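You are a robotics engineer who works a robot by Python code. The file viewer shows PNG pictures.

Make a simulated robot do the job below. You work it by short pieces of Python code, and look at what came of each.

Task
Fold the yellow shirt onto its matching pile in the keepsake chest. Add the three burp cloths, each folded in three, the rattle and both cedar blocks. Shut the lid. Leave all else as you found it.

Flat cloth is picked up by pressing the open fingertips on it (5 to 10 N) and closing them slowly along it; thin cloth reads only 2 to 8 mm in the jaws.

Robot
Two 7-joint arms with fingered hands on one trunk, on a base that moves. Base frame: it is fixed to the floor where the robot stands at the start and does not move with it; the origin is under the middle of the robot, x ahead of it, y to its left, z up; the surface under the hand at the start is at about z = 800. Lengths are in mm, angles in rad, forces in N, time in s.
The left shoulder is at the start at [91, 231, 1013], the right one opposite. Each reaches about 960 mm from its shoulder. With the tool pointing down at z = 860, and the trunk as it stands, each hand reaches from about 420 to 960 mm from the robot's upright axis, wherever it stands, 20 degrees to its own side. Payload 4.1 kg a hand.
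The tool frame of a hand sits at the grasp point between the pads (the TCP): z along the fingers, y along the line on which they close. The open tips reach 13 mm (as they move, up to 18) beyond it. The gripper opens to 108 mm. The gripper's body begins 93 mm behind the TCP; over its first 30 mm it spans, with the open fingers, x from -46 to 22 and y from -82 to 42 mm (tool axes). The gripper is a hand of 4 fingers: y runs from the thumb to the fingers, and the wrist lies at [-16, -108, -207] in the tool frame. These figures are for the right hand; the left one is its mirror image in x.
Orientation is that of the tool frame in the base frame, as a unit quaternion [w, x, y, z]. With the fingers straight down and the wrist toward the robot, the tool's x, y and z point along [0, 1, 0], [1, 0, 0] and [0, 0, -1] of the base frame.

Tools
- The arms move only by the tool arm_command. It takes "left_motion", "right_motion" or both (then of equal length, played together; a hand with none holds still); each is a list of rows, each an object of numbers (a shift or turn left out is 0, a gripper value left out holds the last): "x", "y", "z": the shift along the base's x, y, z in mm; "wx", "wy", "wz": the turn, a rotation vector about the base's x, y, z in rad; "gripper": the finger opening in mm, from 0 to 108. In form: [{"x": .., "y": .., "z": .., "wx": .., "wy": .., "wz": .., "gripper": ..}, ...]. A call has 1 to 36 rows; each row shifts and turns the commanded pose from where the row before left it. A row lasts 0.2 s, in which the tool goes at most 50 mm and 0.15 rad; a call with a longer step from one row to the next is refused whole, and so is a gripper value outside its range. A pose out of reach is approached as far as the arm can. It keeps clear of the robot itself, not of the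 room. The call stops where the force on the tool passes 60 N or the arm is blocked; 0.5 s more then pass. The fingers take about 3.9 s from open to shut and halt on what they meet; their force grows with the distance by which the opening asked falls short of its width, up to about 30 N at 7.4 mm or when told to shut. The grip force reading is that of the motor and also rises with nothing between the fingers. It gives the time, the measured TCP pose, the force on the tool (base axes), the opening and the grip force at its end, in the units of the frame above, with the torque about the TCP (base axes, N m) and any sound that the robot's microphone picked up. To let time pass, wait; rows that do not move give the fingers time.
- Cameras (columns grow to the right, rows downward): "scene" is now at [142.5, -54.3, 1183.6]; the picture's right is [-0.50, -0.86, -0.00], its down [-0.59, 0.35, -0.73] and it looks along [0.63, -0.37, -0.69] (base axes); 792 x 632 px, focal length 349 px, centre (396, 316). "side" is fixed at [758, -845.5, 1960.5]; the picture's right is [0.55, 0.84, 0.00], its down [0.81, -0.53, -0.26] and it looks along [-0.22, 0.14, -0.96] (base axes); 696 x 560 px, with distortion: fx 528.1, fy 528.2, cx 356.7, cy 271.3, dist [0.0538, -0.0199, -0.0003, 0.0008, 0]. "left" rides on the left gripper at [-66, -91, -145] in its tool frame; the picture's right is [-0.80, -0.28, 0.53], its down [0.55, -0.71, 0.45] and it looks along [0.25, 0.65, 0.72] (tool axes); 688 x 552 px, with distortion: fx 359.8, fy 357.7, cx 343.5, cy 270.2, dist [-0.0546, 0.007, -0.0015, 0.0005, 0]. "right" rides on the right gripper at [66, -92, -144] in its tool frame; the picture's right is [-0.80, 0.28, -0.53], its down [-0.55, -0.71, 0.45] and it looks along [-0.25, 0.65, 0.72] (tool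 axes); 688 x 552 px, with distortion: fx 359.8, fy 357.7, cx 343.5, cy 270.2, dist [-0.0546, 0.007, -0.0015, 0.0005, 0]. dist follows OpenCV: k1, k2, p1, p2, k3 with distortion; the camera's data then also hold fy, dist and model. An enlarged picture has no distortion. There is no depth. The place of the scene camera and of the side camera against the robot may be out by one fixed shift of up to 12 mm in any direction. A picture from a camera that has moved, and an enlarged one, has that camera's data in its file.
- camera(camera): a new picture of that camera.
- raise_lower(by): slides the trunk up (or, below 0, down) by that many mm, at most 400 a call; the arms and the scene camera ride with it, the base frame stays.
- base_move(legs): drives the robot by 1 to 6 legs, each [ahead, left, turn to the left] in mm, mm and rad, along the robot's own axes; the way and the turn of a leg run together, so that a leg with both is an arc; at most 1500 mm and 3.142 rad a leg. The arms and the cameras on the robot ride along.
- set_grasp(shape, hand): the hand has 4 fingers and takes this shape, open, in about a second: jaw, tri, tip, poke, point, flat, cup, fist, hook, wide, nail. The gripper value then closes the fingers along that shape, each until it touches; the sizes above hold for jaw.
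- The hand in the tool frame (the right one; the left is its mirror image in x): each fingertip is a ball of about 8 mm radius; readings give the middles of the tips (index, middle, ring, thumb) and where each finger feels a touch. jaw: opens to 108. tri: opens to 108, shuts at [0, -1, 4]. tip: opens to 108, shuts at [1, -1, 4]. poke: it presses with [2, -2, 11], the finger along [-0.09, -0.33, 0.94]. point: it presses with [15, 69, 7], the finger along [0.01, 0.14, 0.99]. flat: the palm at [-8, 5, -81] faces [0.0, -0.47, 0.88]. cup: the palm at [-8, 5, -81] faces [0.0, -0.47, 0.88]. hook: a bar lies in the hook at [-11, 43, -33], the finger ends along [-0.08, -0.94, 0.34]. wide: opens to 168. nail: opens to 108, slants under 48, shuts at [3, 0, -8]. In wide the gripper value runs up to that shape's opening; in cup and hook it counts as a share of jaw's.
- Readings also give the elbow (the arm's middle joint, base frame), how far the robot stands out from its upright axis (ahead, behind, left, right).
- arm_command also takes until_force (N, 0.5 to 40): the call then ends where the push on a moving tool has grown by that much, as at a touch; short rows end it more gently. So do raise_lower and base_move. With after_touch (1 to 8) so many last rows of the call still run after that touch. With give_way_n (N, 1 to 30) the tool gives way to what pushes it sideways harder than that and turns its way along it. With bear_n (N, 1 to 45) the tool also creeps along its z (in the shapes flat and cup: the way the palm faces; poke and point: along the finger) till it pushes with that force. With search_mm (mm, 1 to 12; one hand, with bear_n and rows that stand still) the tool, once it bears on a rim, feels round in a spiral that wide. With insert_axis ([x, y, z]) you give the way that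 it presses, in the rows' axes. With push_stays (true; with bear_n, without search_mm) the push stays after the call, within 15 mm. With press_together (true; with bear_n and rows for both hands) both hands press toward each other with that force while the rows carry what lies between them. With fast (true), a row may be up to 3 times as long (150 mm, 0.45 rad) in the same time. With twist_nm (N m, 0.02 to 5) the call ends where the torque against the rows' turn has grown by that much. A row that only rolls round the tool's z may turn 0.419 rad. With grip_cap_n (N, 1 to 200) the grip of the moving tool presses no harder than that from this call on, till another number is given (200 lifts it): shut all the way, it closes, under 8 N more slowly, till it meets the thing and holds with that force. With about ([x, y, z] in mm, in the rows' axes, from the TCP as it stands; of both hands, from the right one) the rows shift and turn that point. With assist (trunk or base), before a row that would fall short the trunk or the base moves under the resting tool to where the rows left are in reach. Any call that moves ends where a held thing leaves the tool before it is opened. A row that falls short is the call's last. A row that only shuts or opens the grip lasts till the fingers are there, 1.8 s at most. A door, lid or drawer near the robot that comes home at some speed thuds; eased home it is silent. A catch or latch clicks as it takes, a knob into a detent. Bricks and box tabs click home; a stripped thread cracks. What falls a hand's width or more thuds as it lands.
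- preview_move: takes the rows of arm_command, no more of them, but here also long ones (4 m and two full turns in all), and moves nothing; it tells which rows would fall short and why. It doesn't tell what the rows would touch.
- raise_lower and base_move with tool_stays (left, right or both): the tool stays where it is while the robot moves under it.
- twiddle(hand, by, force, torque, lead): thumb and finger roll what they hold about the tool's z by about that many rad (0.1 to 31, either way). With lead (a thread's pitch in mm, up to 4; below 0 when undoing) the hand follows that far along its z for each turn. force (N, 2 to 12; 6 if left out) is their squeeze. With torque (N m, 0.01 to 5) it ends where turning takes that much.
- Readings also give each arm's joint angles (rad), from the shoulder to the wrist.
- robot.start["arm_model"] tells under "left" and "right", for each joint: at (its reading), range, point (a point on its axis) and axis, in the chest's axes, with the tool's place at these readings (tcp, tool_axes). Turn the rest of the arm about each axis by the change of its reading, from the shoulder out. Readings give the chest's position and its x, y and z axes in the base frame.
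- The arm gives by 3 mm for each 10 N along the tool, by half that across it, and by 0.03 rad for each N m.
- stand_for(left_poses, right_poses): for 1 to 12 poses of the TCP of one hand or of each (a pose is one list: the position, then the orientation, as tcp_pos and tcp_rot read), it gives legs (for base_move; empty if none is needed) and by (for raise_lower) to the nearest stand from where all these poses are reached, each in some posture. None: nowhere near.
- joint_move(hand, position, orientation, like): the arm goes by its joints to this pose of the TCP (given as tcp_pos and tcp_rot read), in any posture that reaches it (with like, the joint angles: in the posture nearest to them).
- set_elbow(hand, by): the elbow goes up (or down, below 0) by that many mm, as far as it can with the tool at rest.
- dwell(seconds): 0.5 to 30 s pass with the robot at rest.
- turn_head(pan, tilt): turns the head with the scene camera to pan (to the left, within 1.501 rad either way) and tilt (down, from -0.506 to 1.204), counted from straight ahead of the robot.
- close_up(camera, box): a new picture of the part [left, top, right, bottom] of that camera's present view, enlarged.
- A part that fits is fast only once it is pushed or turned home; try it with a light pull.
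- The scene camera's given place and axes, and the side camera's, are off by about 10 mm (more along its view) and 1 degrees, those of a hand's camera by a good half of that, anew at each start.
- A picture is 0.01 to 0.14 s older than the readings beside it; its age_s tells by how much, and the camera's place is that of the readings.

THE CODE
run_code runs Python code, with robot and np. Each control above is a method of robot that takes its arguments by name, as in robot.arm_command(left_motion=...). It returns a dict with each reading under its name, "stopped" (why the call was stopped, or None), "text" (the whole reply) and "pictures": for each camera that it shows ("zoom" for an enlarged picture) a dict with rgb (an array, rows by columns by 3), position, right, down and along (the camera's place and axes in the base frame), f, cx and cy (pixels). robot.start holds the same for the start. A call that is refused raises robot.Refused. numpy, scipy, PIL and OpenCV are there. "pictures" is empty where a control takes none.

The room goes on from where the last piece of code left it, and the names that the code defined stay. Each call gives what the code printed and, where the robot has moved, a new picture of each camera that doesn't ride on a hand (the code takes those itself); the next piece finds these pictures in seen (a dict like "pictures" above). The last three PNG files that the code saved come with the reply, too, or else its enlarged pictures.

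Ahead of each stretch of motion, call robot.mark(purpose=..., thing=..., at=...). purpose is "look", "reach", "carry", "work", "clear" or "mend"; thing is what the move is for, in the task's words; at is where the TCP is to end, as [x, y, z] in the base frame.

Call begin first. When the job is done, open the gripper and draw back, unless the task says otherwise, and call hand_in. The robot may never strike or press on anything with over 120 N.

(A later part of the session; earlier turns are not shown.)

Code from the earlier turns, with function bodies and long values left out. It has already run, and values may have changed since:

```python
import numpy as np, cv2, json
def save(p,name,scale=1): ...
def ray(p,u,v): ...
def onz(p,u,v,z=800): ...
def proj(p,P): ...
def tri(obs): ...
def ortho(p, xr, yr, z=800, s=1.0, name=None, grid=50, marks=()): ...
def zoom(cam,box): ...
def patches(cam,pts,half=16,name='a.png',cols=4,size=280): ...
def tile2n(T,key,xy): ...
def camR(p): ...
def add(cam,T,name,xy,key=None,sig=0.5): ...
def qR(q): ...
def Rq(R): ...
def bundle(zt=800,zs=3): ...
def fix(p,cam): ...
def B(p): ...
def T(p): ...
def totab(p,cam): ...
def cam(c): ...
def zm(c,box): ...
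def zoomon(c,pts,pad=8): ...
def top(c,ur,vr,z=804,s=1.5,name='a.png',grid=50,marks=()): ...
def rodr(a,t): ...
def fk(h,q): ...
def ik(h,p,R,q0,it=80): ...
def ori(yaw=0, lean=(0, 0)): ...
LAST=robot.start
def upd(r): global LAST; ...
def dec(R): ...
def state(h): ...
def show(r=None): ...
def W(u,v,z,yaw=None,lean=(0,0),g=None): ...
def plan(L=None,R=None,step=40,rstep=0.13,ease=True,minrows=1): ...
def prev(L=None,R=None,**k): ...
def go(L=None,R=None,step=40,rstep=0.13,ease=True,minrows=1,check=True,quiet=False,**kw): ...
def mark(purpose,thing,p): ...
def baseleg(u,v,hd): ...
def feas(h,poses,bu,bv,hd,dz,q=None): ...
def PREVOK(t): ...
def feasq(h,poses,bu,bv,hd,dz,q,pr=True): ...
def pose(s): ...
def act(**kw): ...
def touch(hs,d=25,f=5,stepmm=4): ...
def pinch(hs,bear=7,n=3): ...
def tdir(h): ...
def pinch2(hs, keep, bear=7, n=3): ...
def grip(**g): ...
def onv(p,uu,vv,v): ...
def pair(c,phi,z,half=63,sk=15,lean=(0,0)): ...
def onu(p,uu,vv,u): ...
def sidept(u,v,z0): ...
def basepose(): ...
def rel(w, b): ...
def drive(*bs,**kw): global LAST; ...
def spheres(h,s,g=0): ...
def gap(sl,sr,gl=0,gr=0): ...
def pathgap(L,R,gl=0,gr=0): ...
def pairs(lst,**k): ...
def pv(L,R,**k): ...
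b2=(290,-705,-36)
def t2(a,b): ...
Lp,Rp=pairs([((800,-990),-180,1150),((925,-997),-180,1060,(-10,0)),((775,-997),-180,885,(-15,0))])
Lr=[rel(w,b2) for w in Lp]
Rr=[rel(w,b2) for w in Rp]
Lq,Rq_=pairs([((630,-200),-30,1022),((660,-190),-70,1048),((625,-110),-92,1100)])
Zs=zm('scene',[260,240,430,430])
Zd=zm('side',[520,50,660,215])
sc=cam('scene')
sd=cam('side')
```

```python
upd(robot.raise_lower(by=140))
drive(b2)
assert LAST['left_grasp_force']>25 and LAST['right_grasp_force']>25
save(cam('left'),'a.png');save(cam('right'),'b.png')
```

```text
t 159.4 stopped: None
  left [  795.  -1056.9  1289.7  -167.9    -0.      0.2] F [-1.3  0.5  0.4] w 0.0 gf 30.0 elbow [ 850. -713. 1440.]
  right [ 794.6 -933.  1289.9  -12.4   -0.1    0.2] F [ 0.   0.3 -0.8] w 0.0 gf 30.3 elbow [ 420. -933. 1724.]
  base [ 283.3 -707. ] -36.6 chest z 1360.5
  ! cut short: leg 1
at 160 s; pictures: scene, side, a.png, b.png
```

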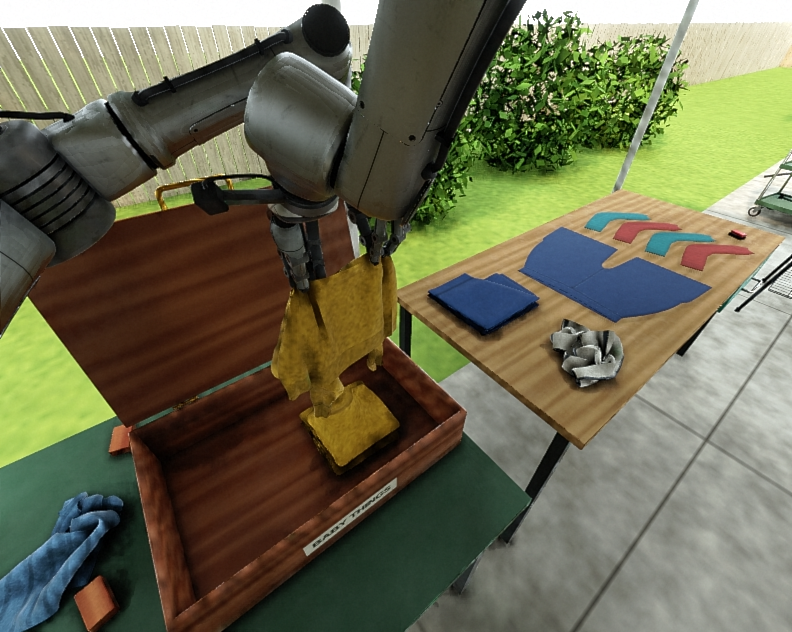

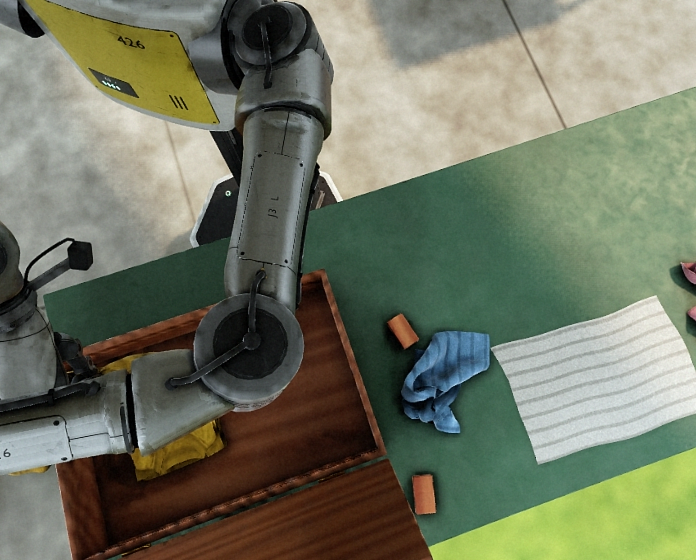

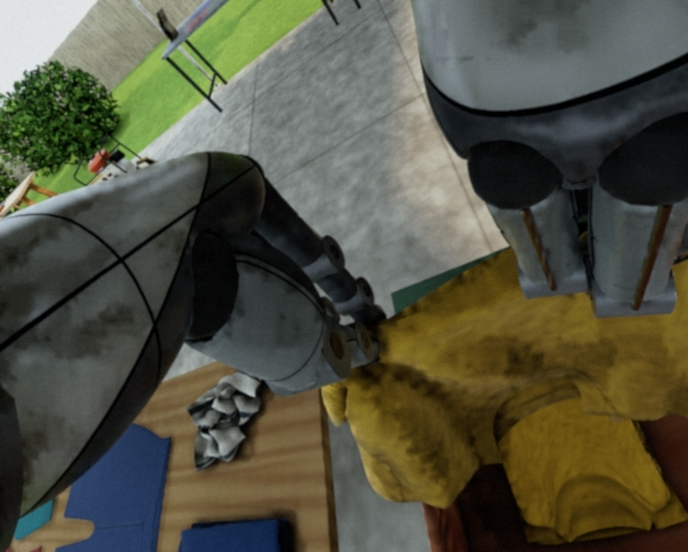

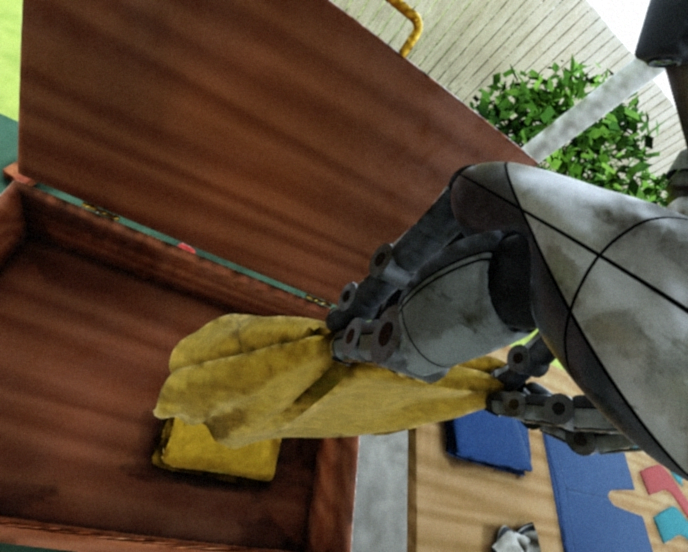

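```python
print('\n'.join(l for l in LAST['text'].split('\n') if not l.startswith(('left_','right_'))))
RZ1=zm('right',[120,190,260,302]);save(RZ1,'a.png')
Zs=zm('scene',[260,240,440,490]);save(Zs,'b.png',1.3)
sc=cam('scene');pr_=cam('right');pl_=cam('left')
print([onz(pr_,187,248,z).round() for z in (810,830)])
im=sc['rgb'].copy()
for P in [(760,-915,848),(762,-1080,848),(930,-1078,848),(925,-902,846),(930,-945.6,848),(932,-1032,847),(658,-603,933),(658,-1180,933),(1035,-603,933)]:
    uv=proj(Zs,P);print(P,uv*1.3);uv=proj(sc,P);cv2.circle(im,(int(uv[0]),int(uv[1])),2,(255,0,255),-1)
save(im,'c.png',1.3)
```

```text
t: 159.4
trunk travel left (down, up): [-867.0, 73.0]
robot x, y, heading: [94.6, -755.7, -0.895]
stands out: [760.0, 290.0, 410.0, 300.0]
chest position: [100.2, -759.5, 1360.5]
chest axes: [[0.6276, -0.7786, -0.0045], [0.7786, 0.6276, -0.0005], [0.0032, -0.0032, 1.0]]
head pan, tilt: [0.0, 0.698]
cut short: leg 1
[array([1118., -835.,  810.]), array([1105., -835.,  830.])]
(760, -915, 848) [475.89252698 748.39321634]
(762, -1080, 848) [679.87137174 607.60909003]
(930, -1078, 848) [547.96364778 459.1320689 ]
(925, -902, 846) [344.78965659 581.25590105]
(930, -945.6, 848) [396.18475588 544.10873597]
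(932, -1032, 847) [496.39856959 486.48264788]
(658, -603, 933) [ -90.19597767 1294.73526067]
(658, -1180, 933) [904.35075531 564.06871836]
(1035, -603, 933) [-215.94632757  630.47864558]
at 164 s; pictures: a.png, b.png, c.png
```

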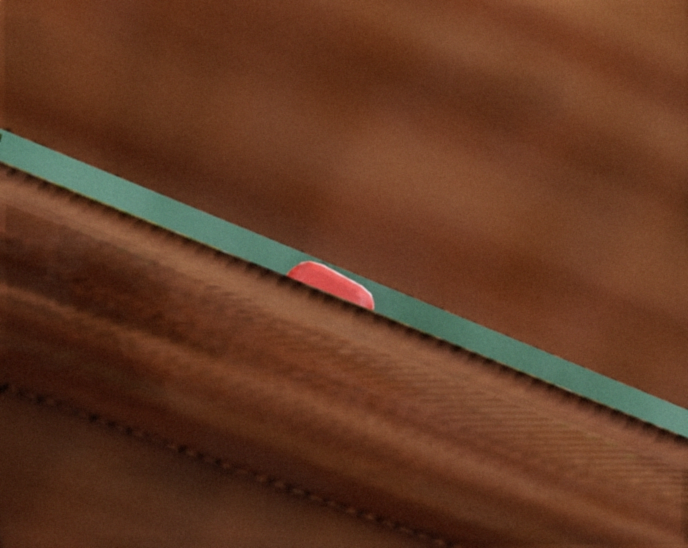

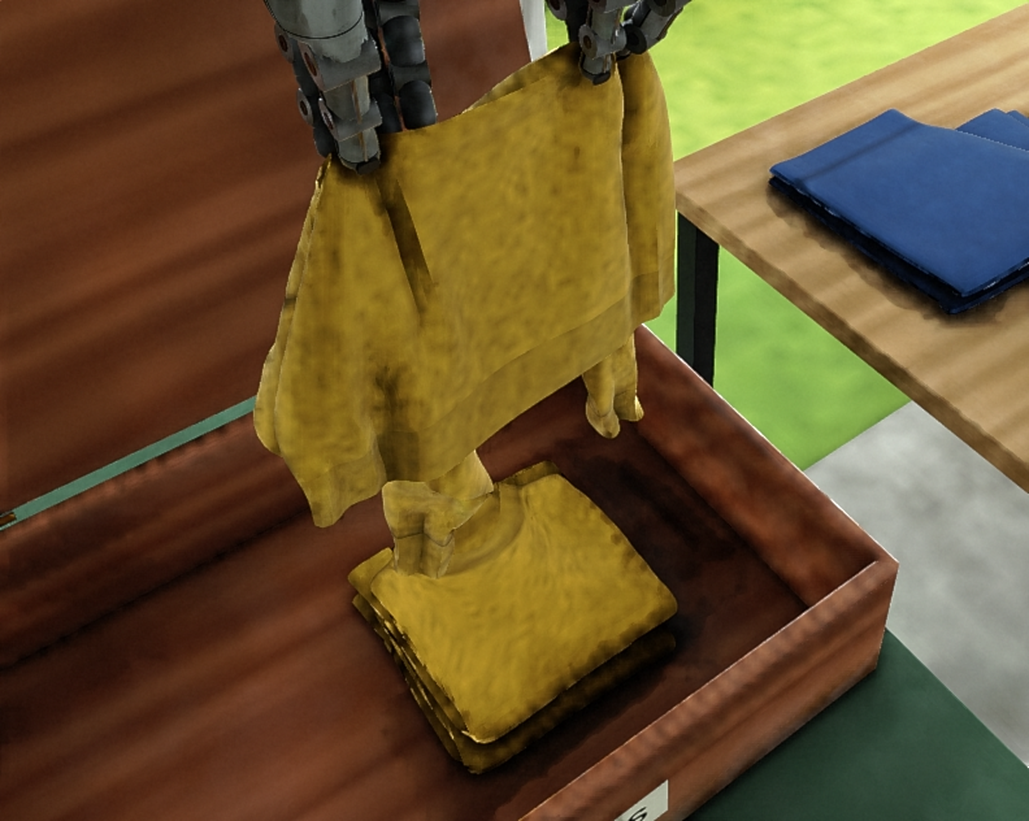

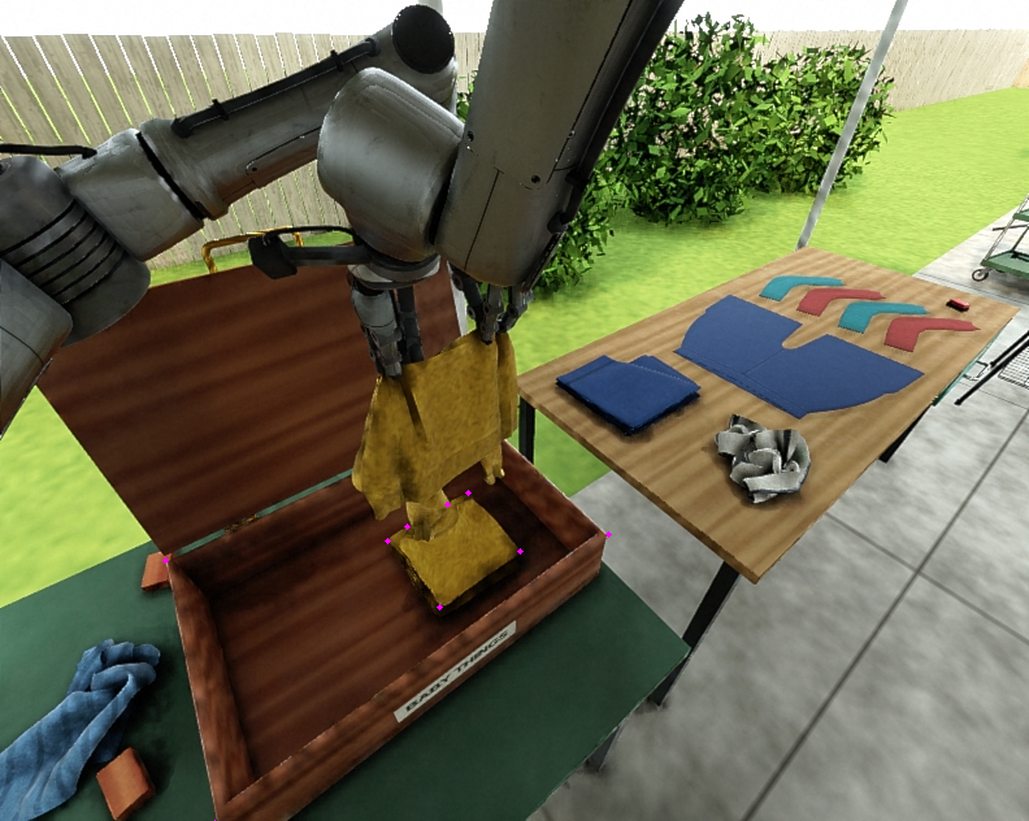

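```python
upd(robot.raise_lower(by=-95))
Lp,Rp=pairs([((820,-993),-180,1165,(-4,0)),((880,-993),-180,1108,(-10,0)),((938,-993),-180,1055,(-15,0))])
L2,R2=pairs([((905,-993),-180,1015,(-15,0)),((850,-993),-180,965,(-15,0)),((770,-993),-180,888,(-15,0))])
print(pv(Lp+L2,Rp+R2,step=25))
go(L=Lp,R=Rp,step=18)
save(cam('left'),'a.png');save(cam('right'),'b.png')
save(zoomon('scene',[[740,-880,830],[960,-1110,1060],[740,-1110,830],[960,-880,1060]],10),'c.png',1.3)
```

```text
(19, 'every row is in reach')
t 171.2 stopped: None
  left [  938.2 -1056.8  1054.1  -167.8   -14.7     0.2] F [-2.  -0.3  0.4] w 0.0 gf 29.9 elbow [ 846. -732. 1286.]
  right [ 938.5 -933.  1053.6  -11.9  -14.9   -0. ] F [-2.1  1.8  1. ] w 0.0 gf 29.7 elbow [  552. -1067.  1445.]
  base [ 283.3 -707. ] -36.6 chest z 1265.4
at 172 s; pictures: scene, side, a.png, b.png, c.png
```

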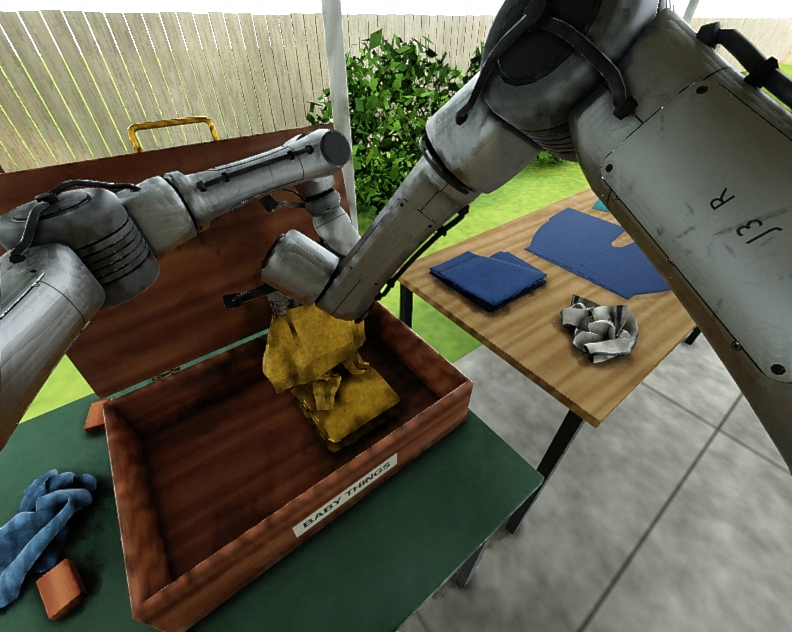

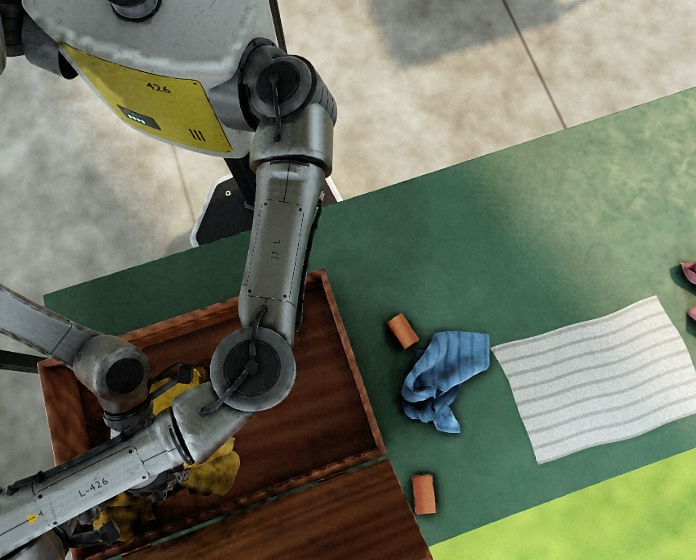

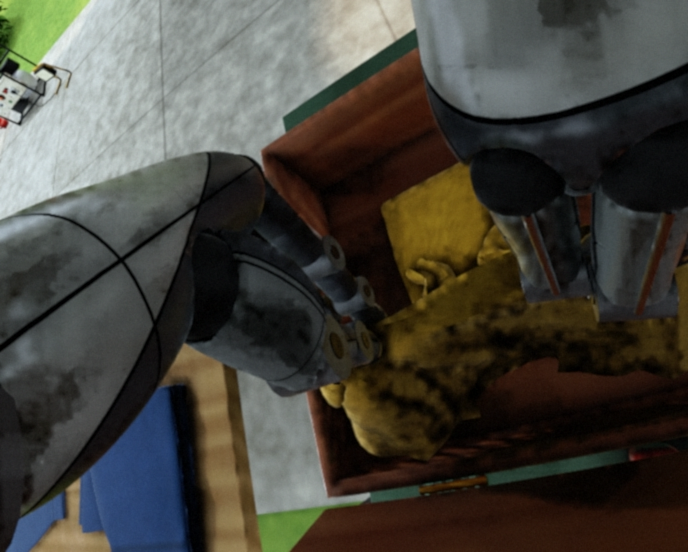

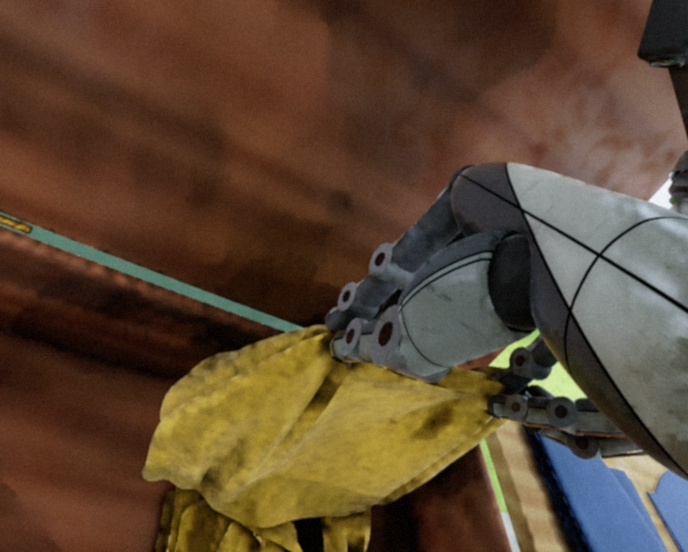

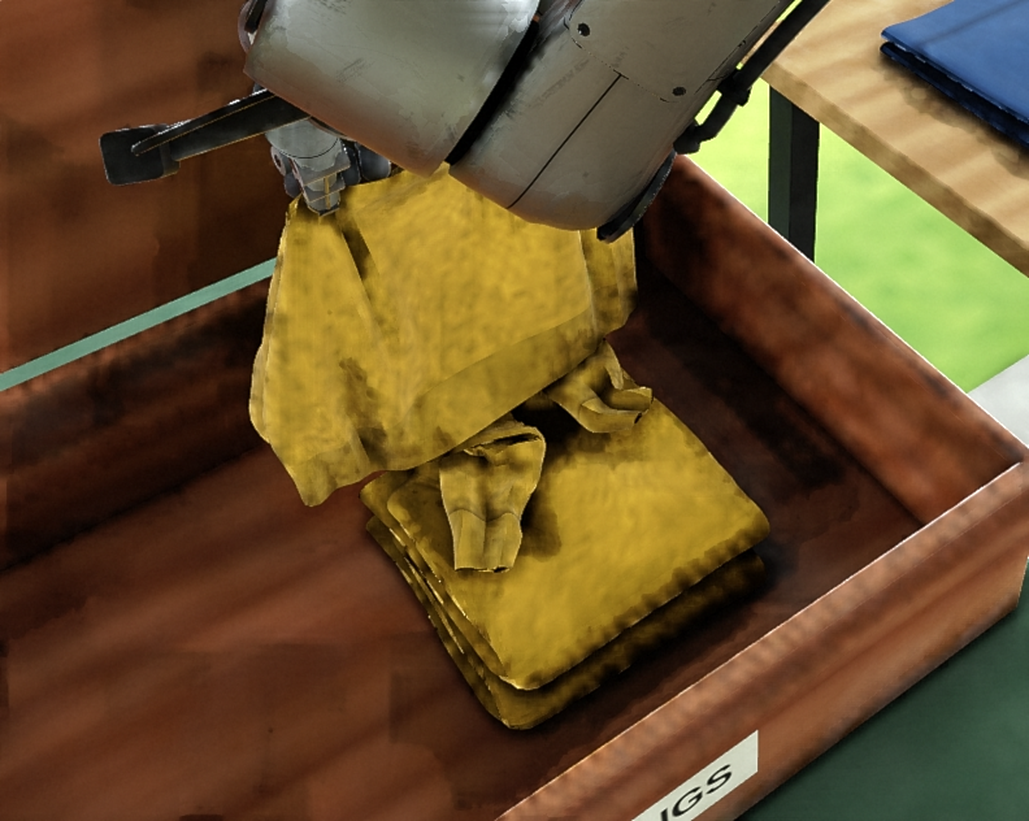

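```python
Zs=zoomon('scene',[[740,-880,830],[960,-1110,1060],[740,-1110,830],[960,-880,1060]],10)
for uv in [(310,505),(250,400),(480,430),(625,325),(636,290)]: print(uv,[onu(Zs,uv[0]/1.3,uv[1]/1.3,u).round() for u in (915,940)])
L2,R2=pairs([((922,-996),-180,1028,(-15,0)),((890,-997),-180,1000,(-15,0)),((845,-997),-180,958,(-15,0)),((805,-997),-180,920,(-15,0))])
go(L=L2,R=R2,step=16)
save(cam('left'),'a.png');save(cam('right'),'b.png')
save(zoomon('scene',[[740,-860,830],[980,-1130,960],[740,-1130,830],[980,-860,960]],10),'c.png',1.3)
```

```text
(310, 505) [array([ 915., -876.,  871.]), array([ 940., -880.,  842.])]
(250, 400) [array([ 915., -866.,  964.]), array([ 940., -869.,  939.])]
(480, 430) [array([ 915., -979.,  861.]), array([ 940., -988.,  831.])]
(625, 325) [array([  915., -1083.,   886.]), array([  940., -1097.,   857.])]
(636, 290) [array([  915., -1093.,   910.]), array([  940., -1107.,   882.])]
t 175.0 stopped: None
  left [  803.8 -1058.8   919.8  -168.4   -15.     -0.3] F [-0.3  0.   0.6] w 0.0 gf 30.1 elbow [ 847. -713. 1211.]
  right [ 804.8 -934.5  921.1  -12.   -15.    -0. ] F [ 1.  -0.3 -0.4] w 0.0 gf 29.9 elbow [  538. -1161.  1316.]
  base [ 283.3 -707. ] -36.6 chest z 1267.4
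at 175 s; pictures: scene, side, a.png, b.png, c.png
```

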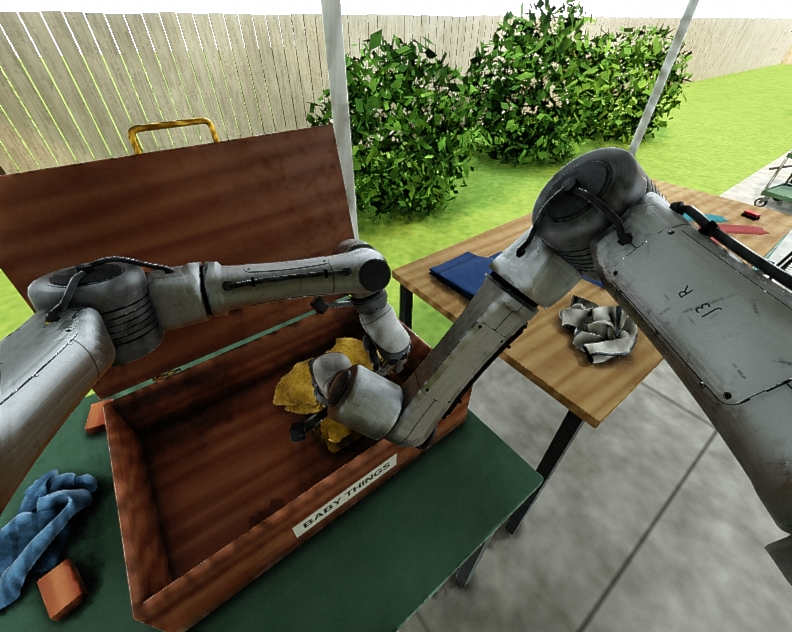

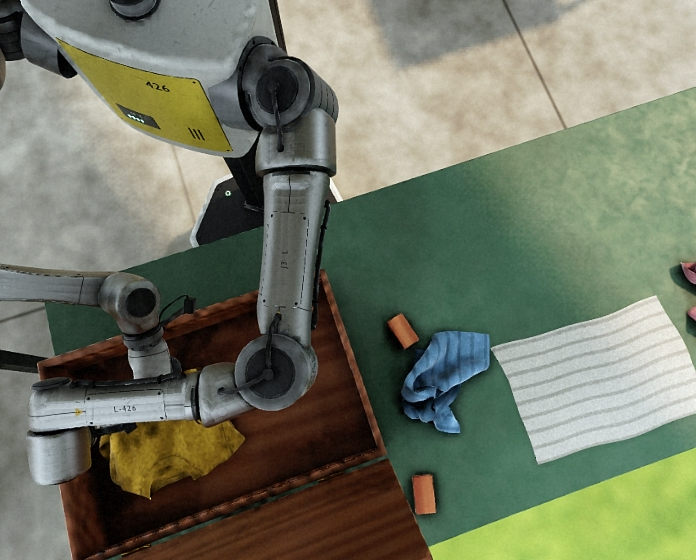

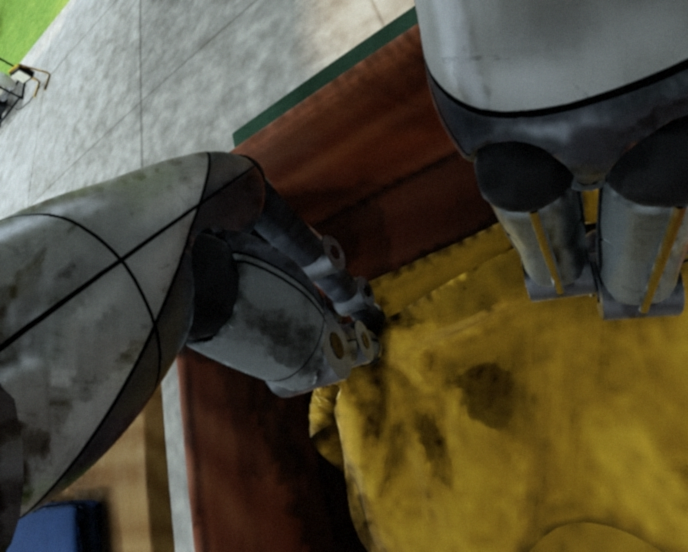

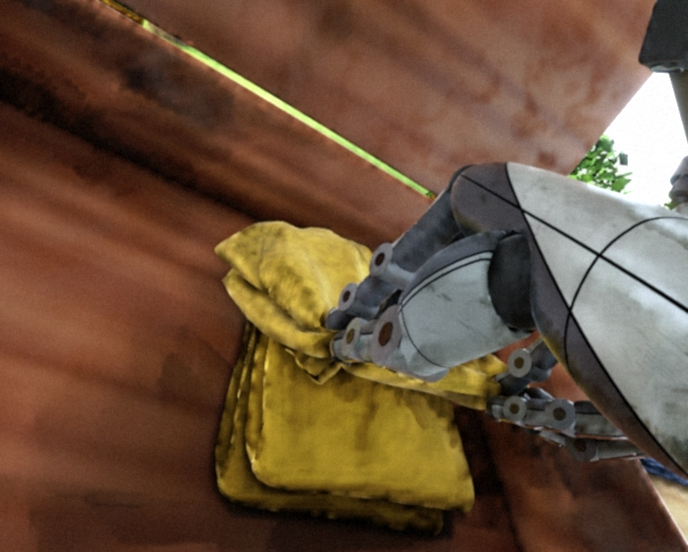

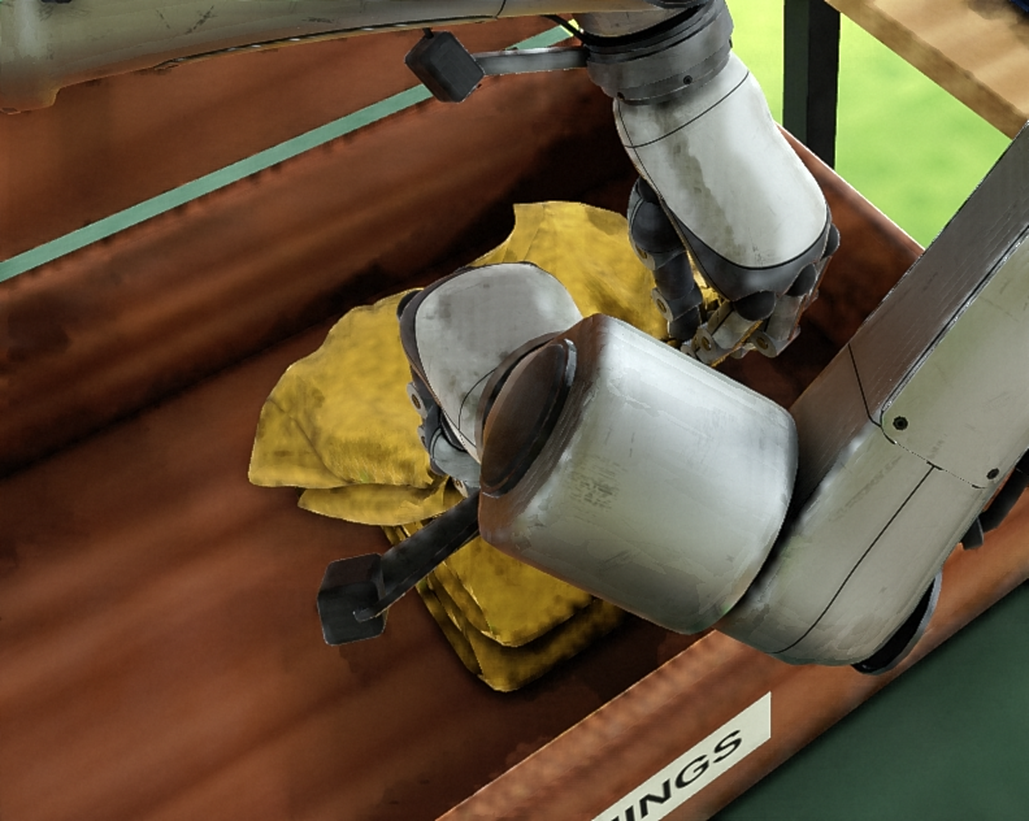

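```python
PILE=[(760,-915),(762,-1080),(930,-1078),(925,-902)]
top('side',(700,1040),(-1180,-800),865,2.4,'a.png',marks=PILE)
```

```text
at 175 s; pictures: a.png
```

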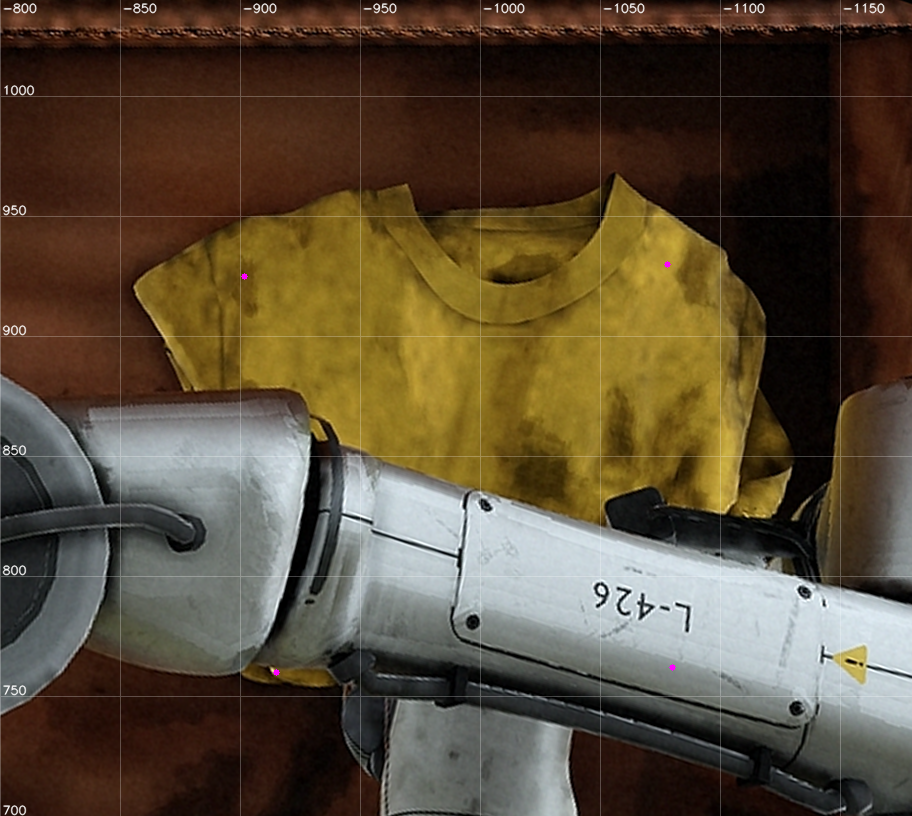

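```python
L2,R2=pairs([((768,-997),-180,886,(-13,0))])
go(L=L2,R=R2,step=14,quiet=True)
mark('clear','folded yellow shirt',[770,-930,1010])
grip(left=24,right=24)
L3=[W(764,-1059,930,-168,(-13,0)),W(790,-1040,1060,-150,(-8,0))];R3=[W(764,-935,930,-12,(-10,0)),W(720,-915,1060,-8,(-5,0))]
print(pathgap(L3,R3,24,24))
go(L=L3,R=R3,step=30)
save(cam('left'),'a.png');save(cam('right'),'b.png')
save(zoomon('scene',[[740,-860,830],[980,-1130,900],[740,-1130,830],[980,-860,900]],10),'c.png',1.3)
```

```text
[(30, 20, 12), (30, 20, 12)]
t 180.8 stopped: None
  left [  790.9 -1039.9  1059.4  -150.     -8.1    -0.2] F [-0.3 -0.8  0.6] w 23.5 gf 0.1 elbow [ 872. -654. 1277.]
  right [ 719.9 -914.8 1059.8   -8.4   -4.7    0.1] F [-0.5 -0.3 -0.9] w 25.0 gf 0.0 elbow [  486. -1167.  1461.]
  base [ 283.3 -707. ] -36.6 chest z 1265.4
at 181 s; pictures: scene, side, a.png, b.png, c.png
```

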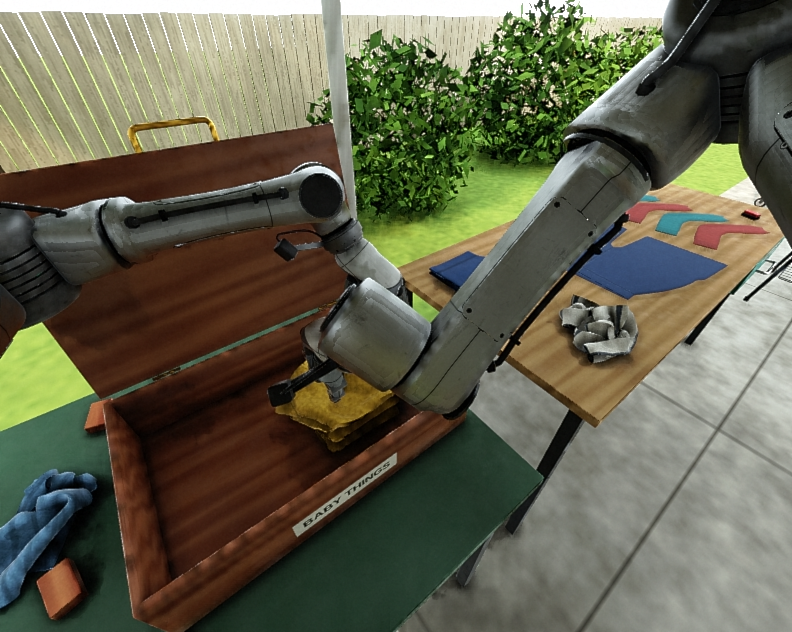

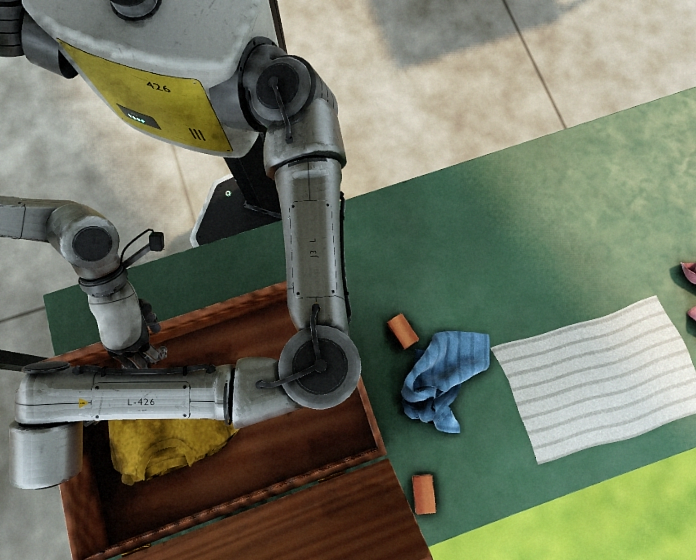

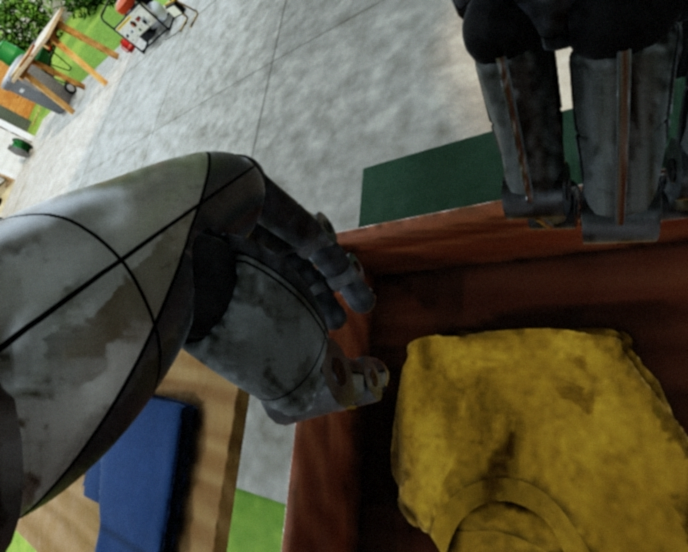

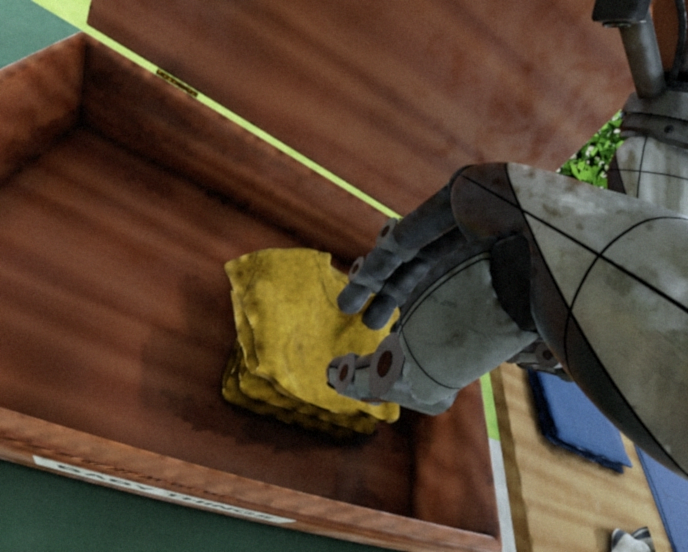

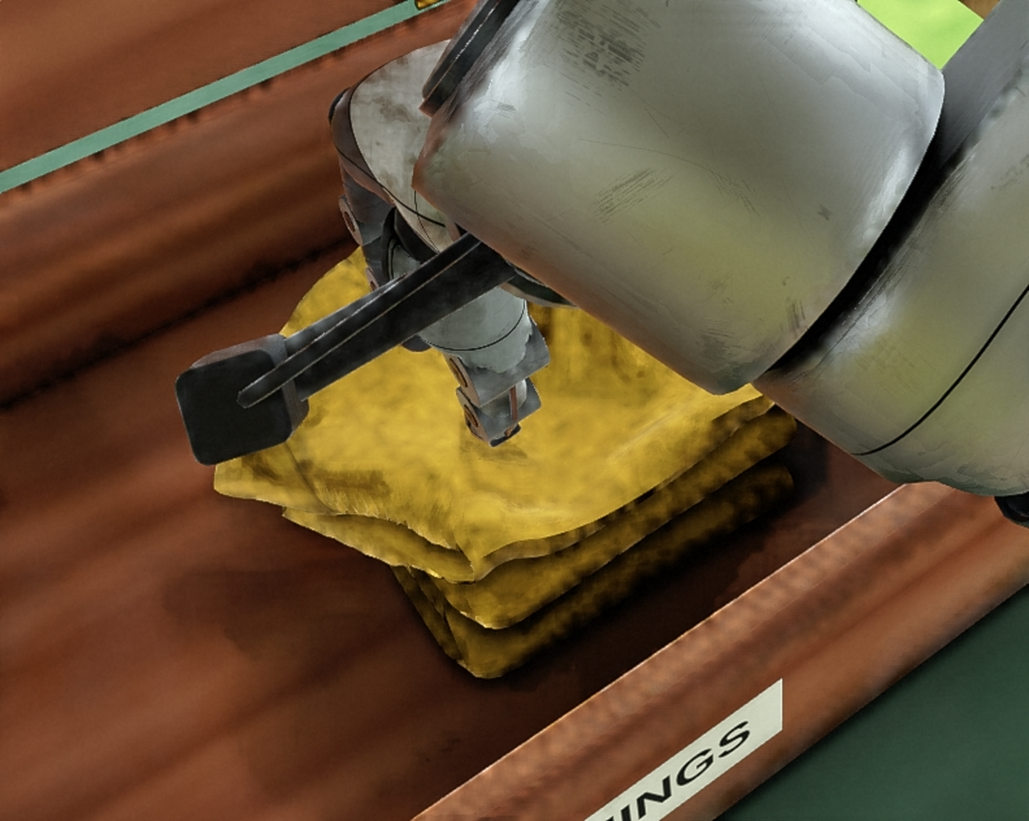

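```python
L3=[W(850,-930,1080,-110),W(800,-760,1060,-70)];R3=[W(680,-990,1075,-8),W(700,-1130,1075,-8)]
print(pathgap(L3,R3,24,24),pv(L3,R3))
mark('reach','yellow shirt, jutting shoulder',[800,-760,1060])
go(L=L3,R=R3,step=40)
top('scene',(700,1000),(-1150,-800),880,2.4,'a.png',marks=PILE)
save(cam('left'),'b.png',1.3)
save(zoomon('scene',[[740,-840,830],[980,-1130,900],[740,-1130,830],[980,-840,900]],10),'c.png',1.3)
```

```text
[(35, 2, 10), (88, 2, 2)] (12, 'left hand would fall short: row 11, 12 (row 11: joint 4 at its end (1 is at the shoulder); short by 32.0 mm and 0.122 rad; another posture of the arm reaches the last pose; with assist the robot looks for a place from which the rows are in reach)')
Traceback (most recent call last):
  File "code57", line 5, in <module>
    go(L=L3,R=R3,step=40)
    ~~^^^^^^^^^^^^^^^^^^^
  File "code9", line 77, in go
    if not PREVOK(t): raise RuntimeError('preview: '+t)
                      ^^^^^^^^^^^^^^^^^^^^^^^^^^^^^^^^^
RuntimeError: preview: left hand would fall short: row 11, 12 (row 11: joint 4 at its end (1 is at the shoulder); short by 32.0 mm and 0.122 rad; another posture of the arm reaches the last pose; with assist the robot looks for a place from which the rows are in reach)
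left fingertips at the last pose, as now bent (base frame): [[573.0, -959.0, 1056.0], [592.0, -957.0, 1056.0], [609.0, -955.0, 1060.0], [579.0, -917.0, 1057.0]]
right fingertips at the last pose, as now bent (base frame): [[412.0, -1271.0, 1071.0], [405.0, -1288.0, 1071.0], [398.0, -1304.0, 1074.0], [371.0, -1264.0, 1072.0]]
at 181 s; pictures: scene, side
```

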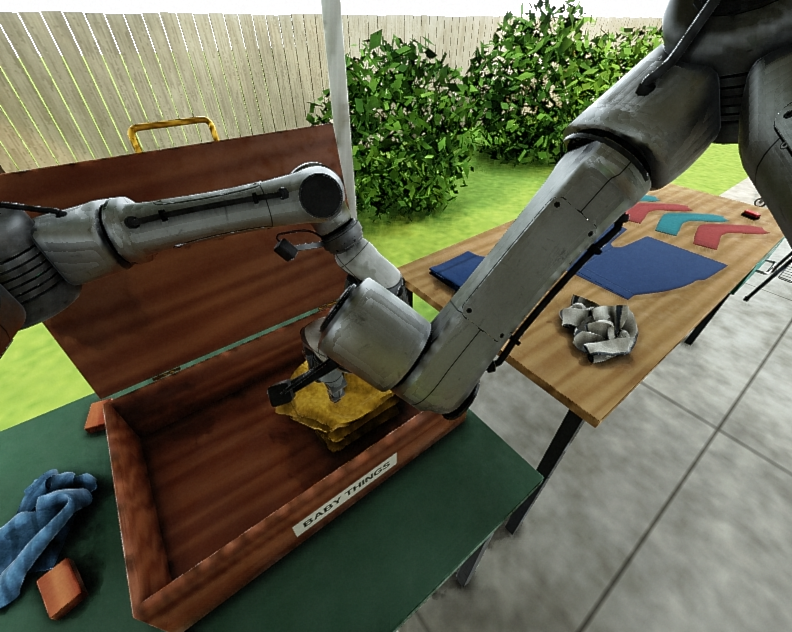

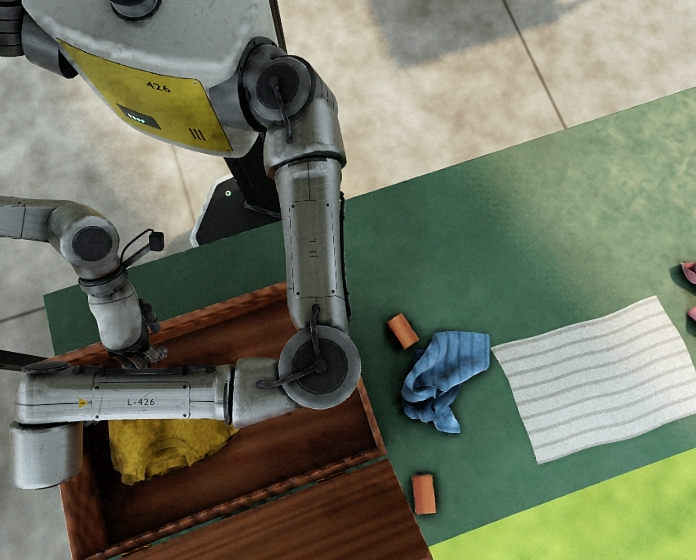

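```python
L3=[W(860,-930,1070,-118),W(880,-790,1030,-88)];R3=[W(690,-990,1075,-8),W(720,-1150,1075,-8)]
print(pathgap(L3,R3,24,24),pv(L3,R3))
mark('reach','yellow shirt, jutting shoulder',[880,-790,1030])
go(L=L3,R=R3,step=40)
top('scene',(700,1000),(-1150,-800),880,2.4,'a.png',marks=PILE)
save(cam('left'),'b.png',1.3)
save(zoomon('scene',[[740,-840,830],[980,-1130,900],[740,-1130,830],[980,-840,900]],10),'c.png',1.3)
```

```text
[(33, 2, 10), (85, 2, 2)] (10, 'every row is in reach')
t 183.3 stopped: None
  left [ 879.8 -789.3 1029.8  -88.    -0.     0.1] F [-1.9 -1.1 -0.4] w 23.5 gf 0.0 elbow [ 811. -353. 1319.]
  right [  719.7 -1150.5  1074.8    -7.7    -0.2    -0.2] F [-0.7  2.9  1.5] w 25.0 gf 0.0 elbow [  341. -1266.  1468.]
  base [ 283.3 -707. ] -36.6 chest z 1265.0
at 183 s; pictures: scene, side, a.png, b.png, c.png
```

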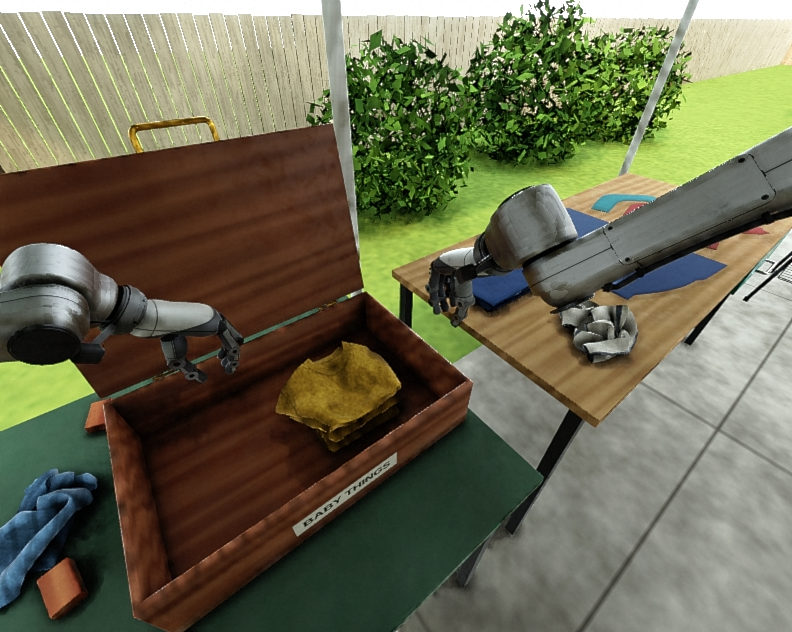

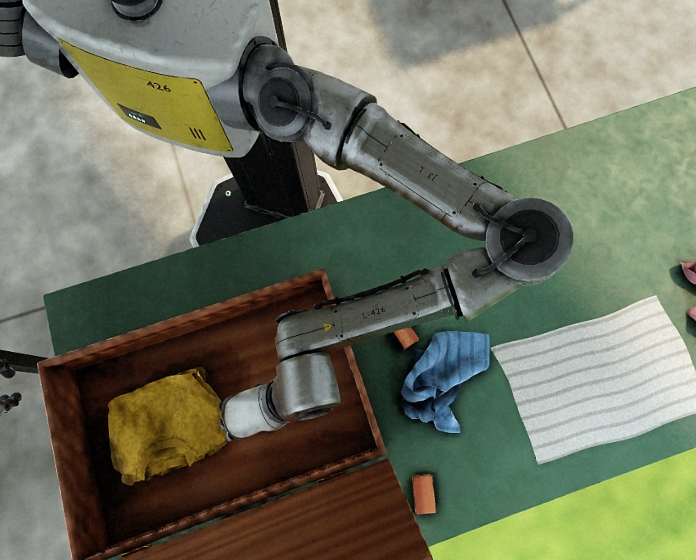

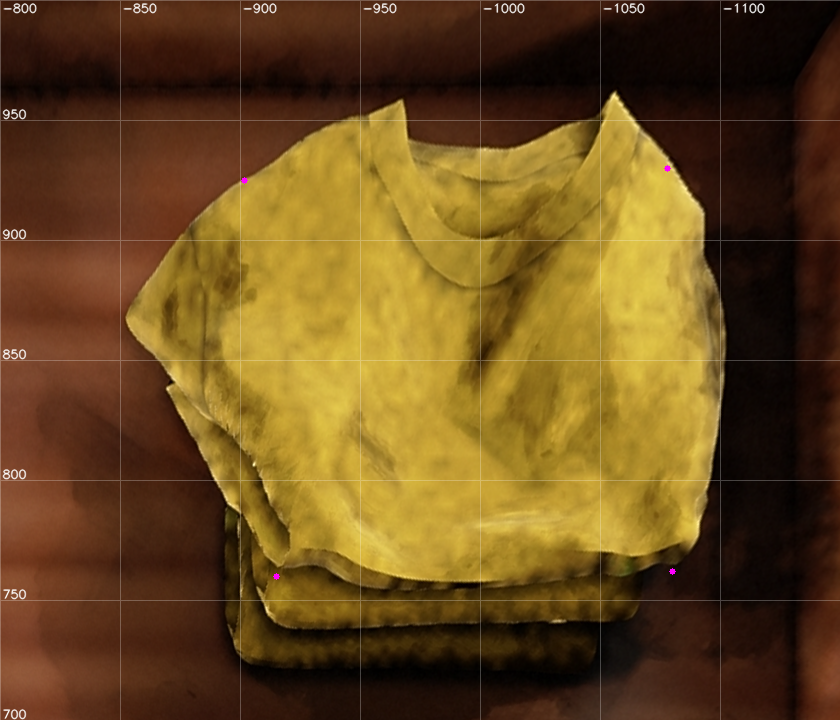

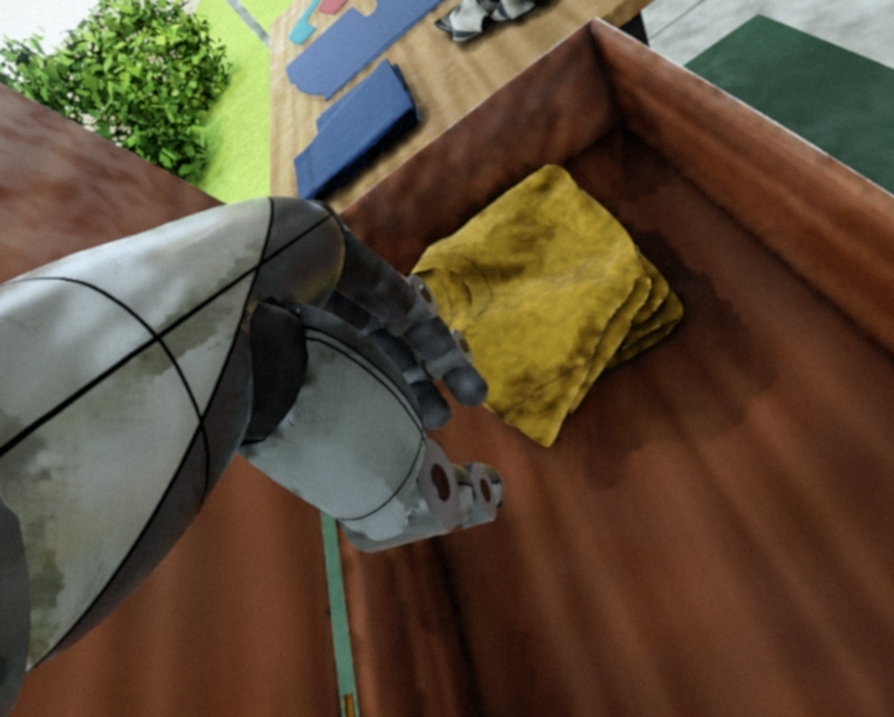

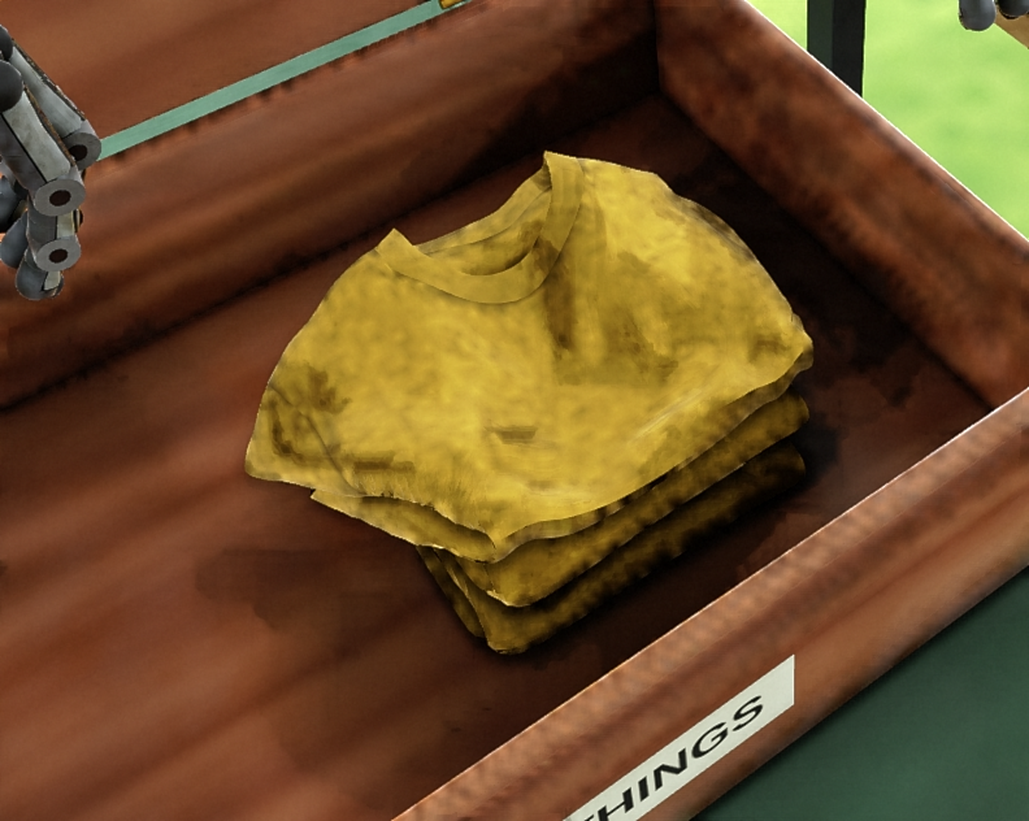

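```python
Zs=zoomon('scene',[[740,-840,830],[980,-1130,900],[740,-1130,830],[980,-840,900]],10);pl_=cam('left');pr_=cam('right')
Zd=top('side',(700,1000),(-1150,-800),870,2.4,'a.png',marks=PILE)
def sidept(u,v,z0):
    uv=proj(Zd,[u,v,z0]);return (Zd,uv[0],uv[1])
print('L shoulder',tri([(Zs,247/1.3,470/1.3),(pl_,548/1.3,445/1.3)]))
print('hem corner',tri([(Zs,312/1.3,496/1.3),(pl_,571/1.3,413/1.3)]))
print('near R',tri([(Zs,810/1.3,342/1.3),(pl_,556/1.3,166/1.3)]))
print('near L',tri([(Zs,497/1.3,558/1.3),(pl_,650/1.3,282/1.3)]))
save(zm('left',[290,100,560,360]),'b.png',1.3);save(pr_,'c.png',1.3)
```

```text
L shoulder (array([ 883.90048172, -854.89257493,  858.94598688]), [0.4, 0.4])
hem corner (array([ 859.54665985, -873.21236814,  850.94443516]), [0.6, 0.6])
near R (array([  763.5973075 , -1079.07029957,   894.74400947]), [3.5, 3.5])
near L (array([ 762.45809385, -917.01373942,  883.30446301]), [0.8, 0.8])
at 183 s; pictures: a.png, b.png, c.png
```

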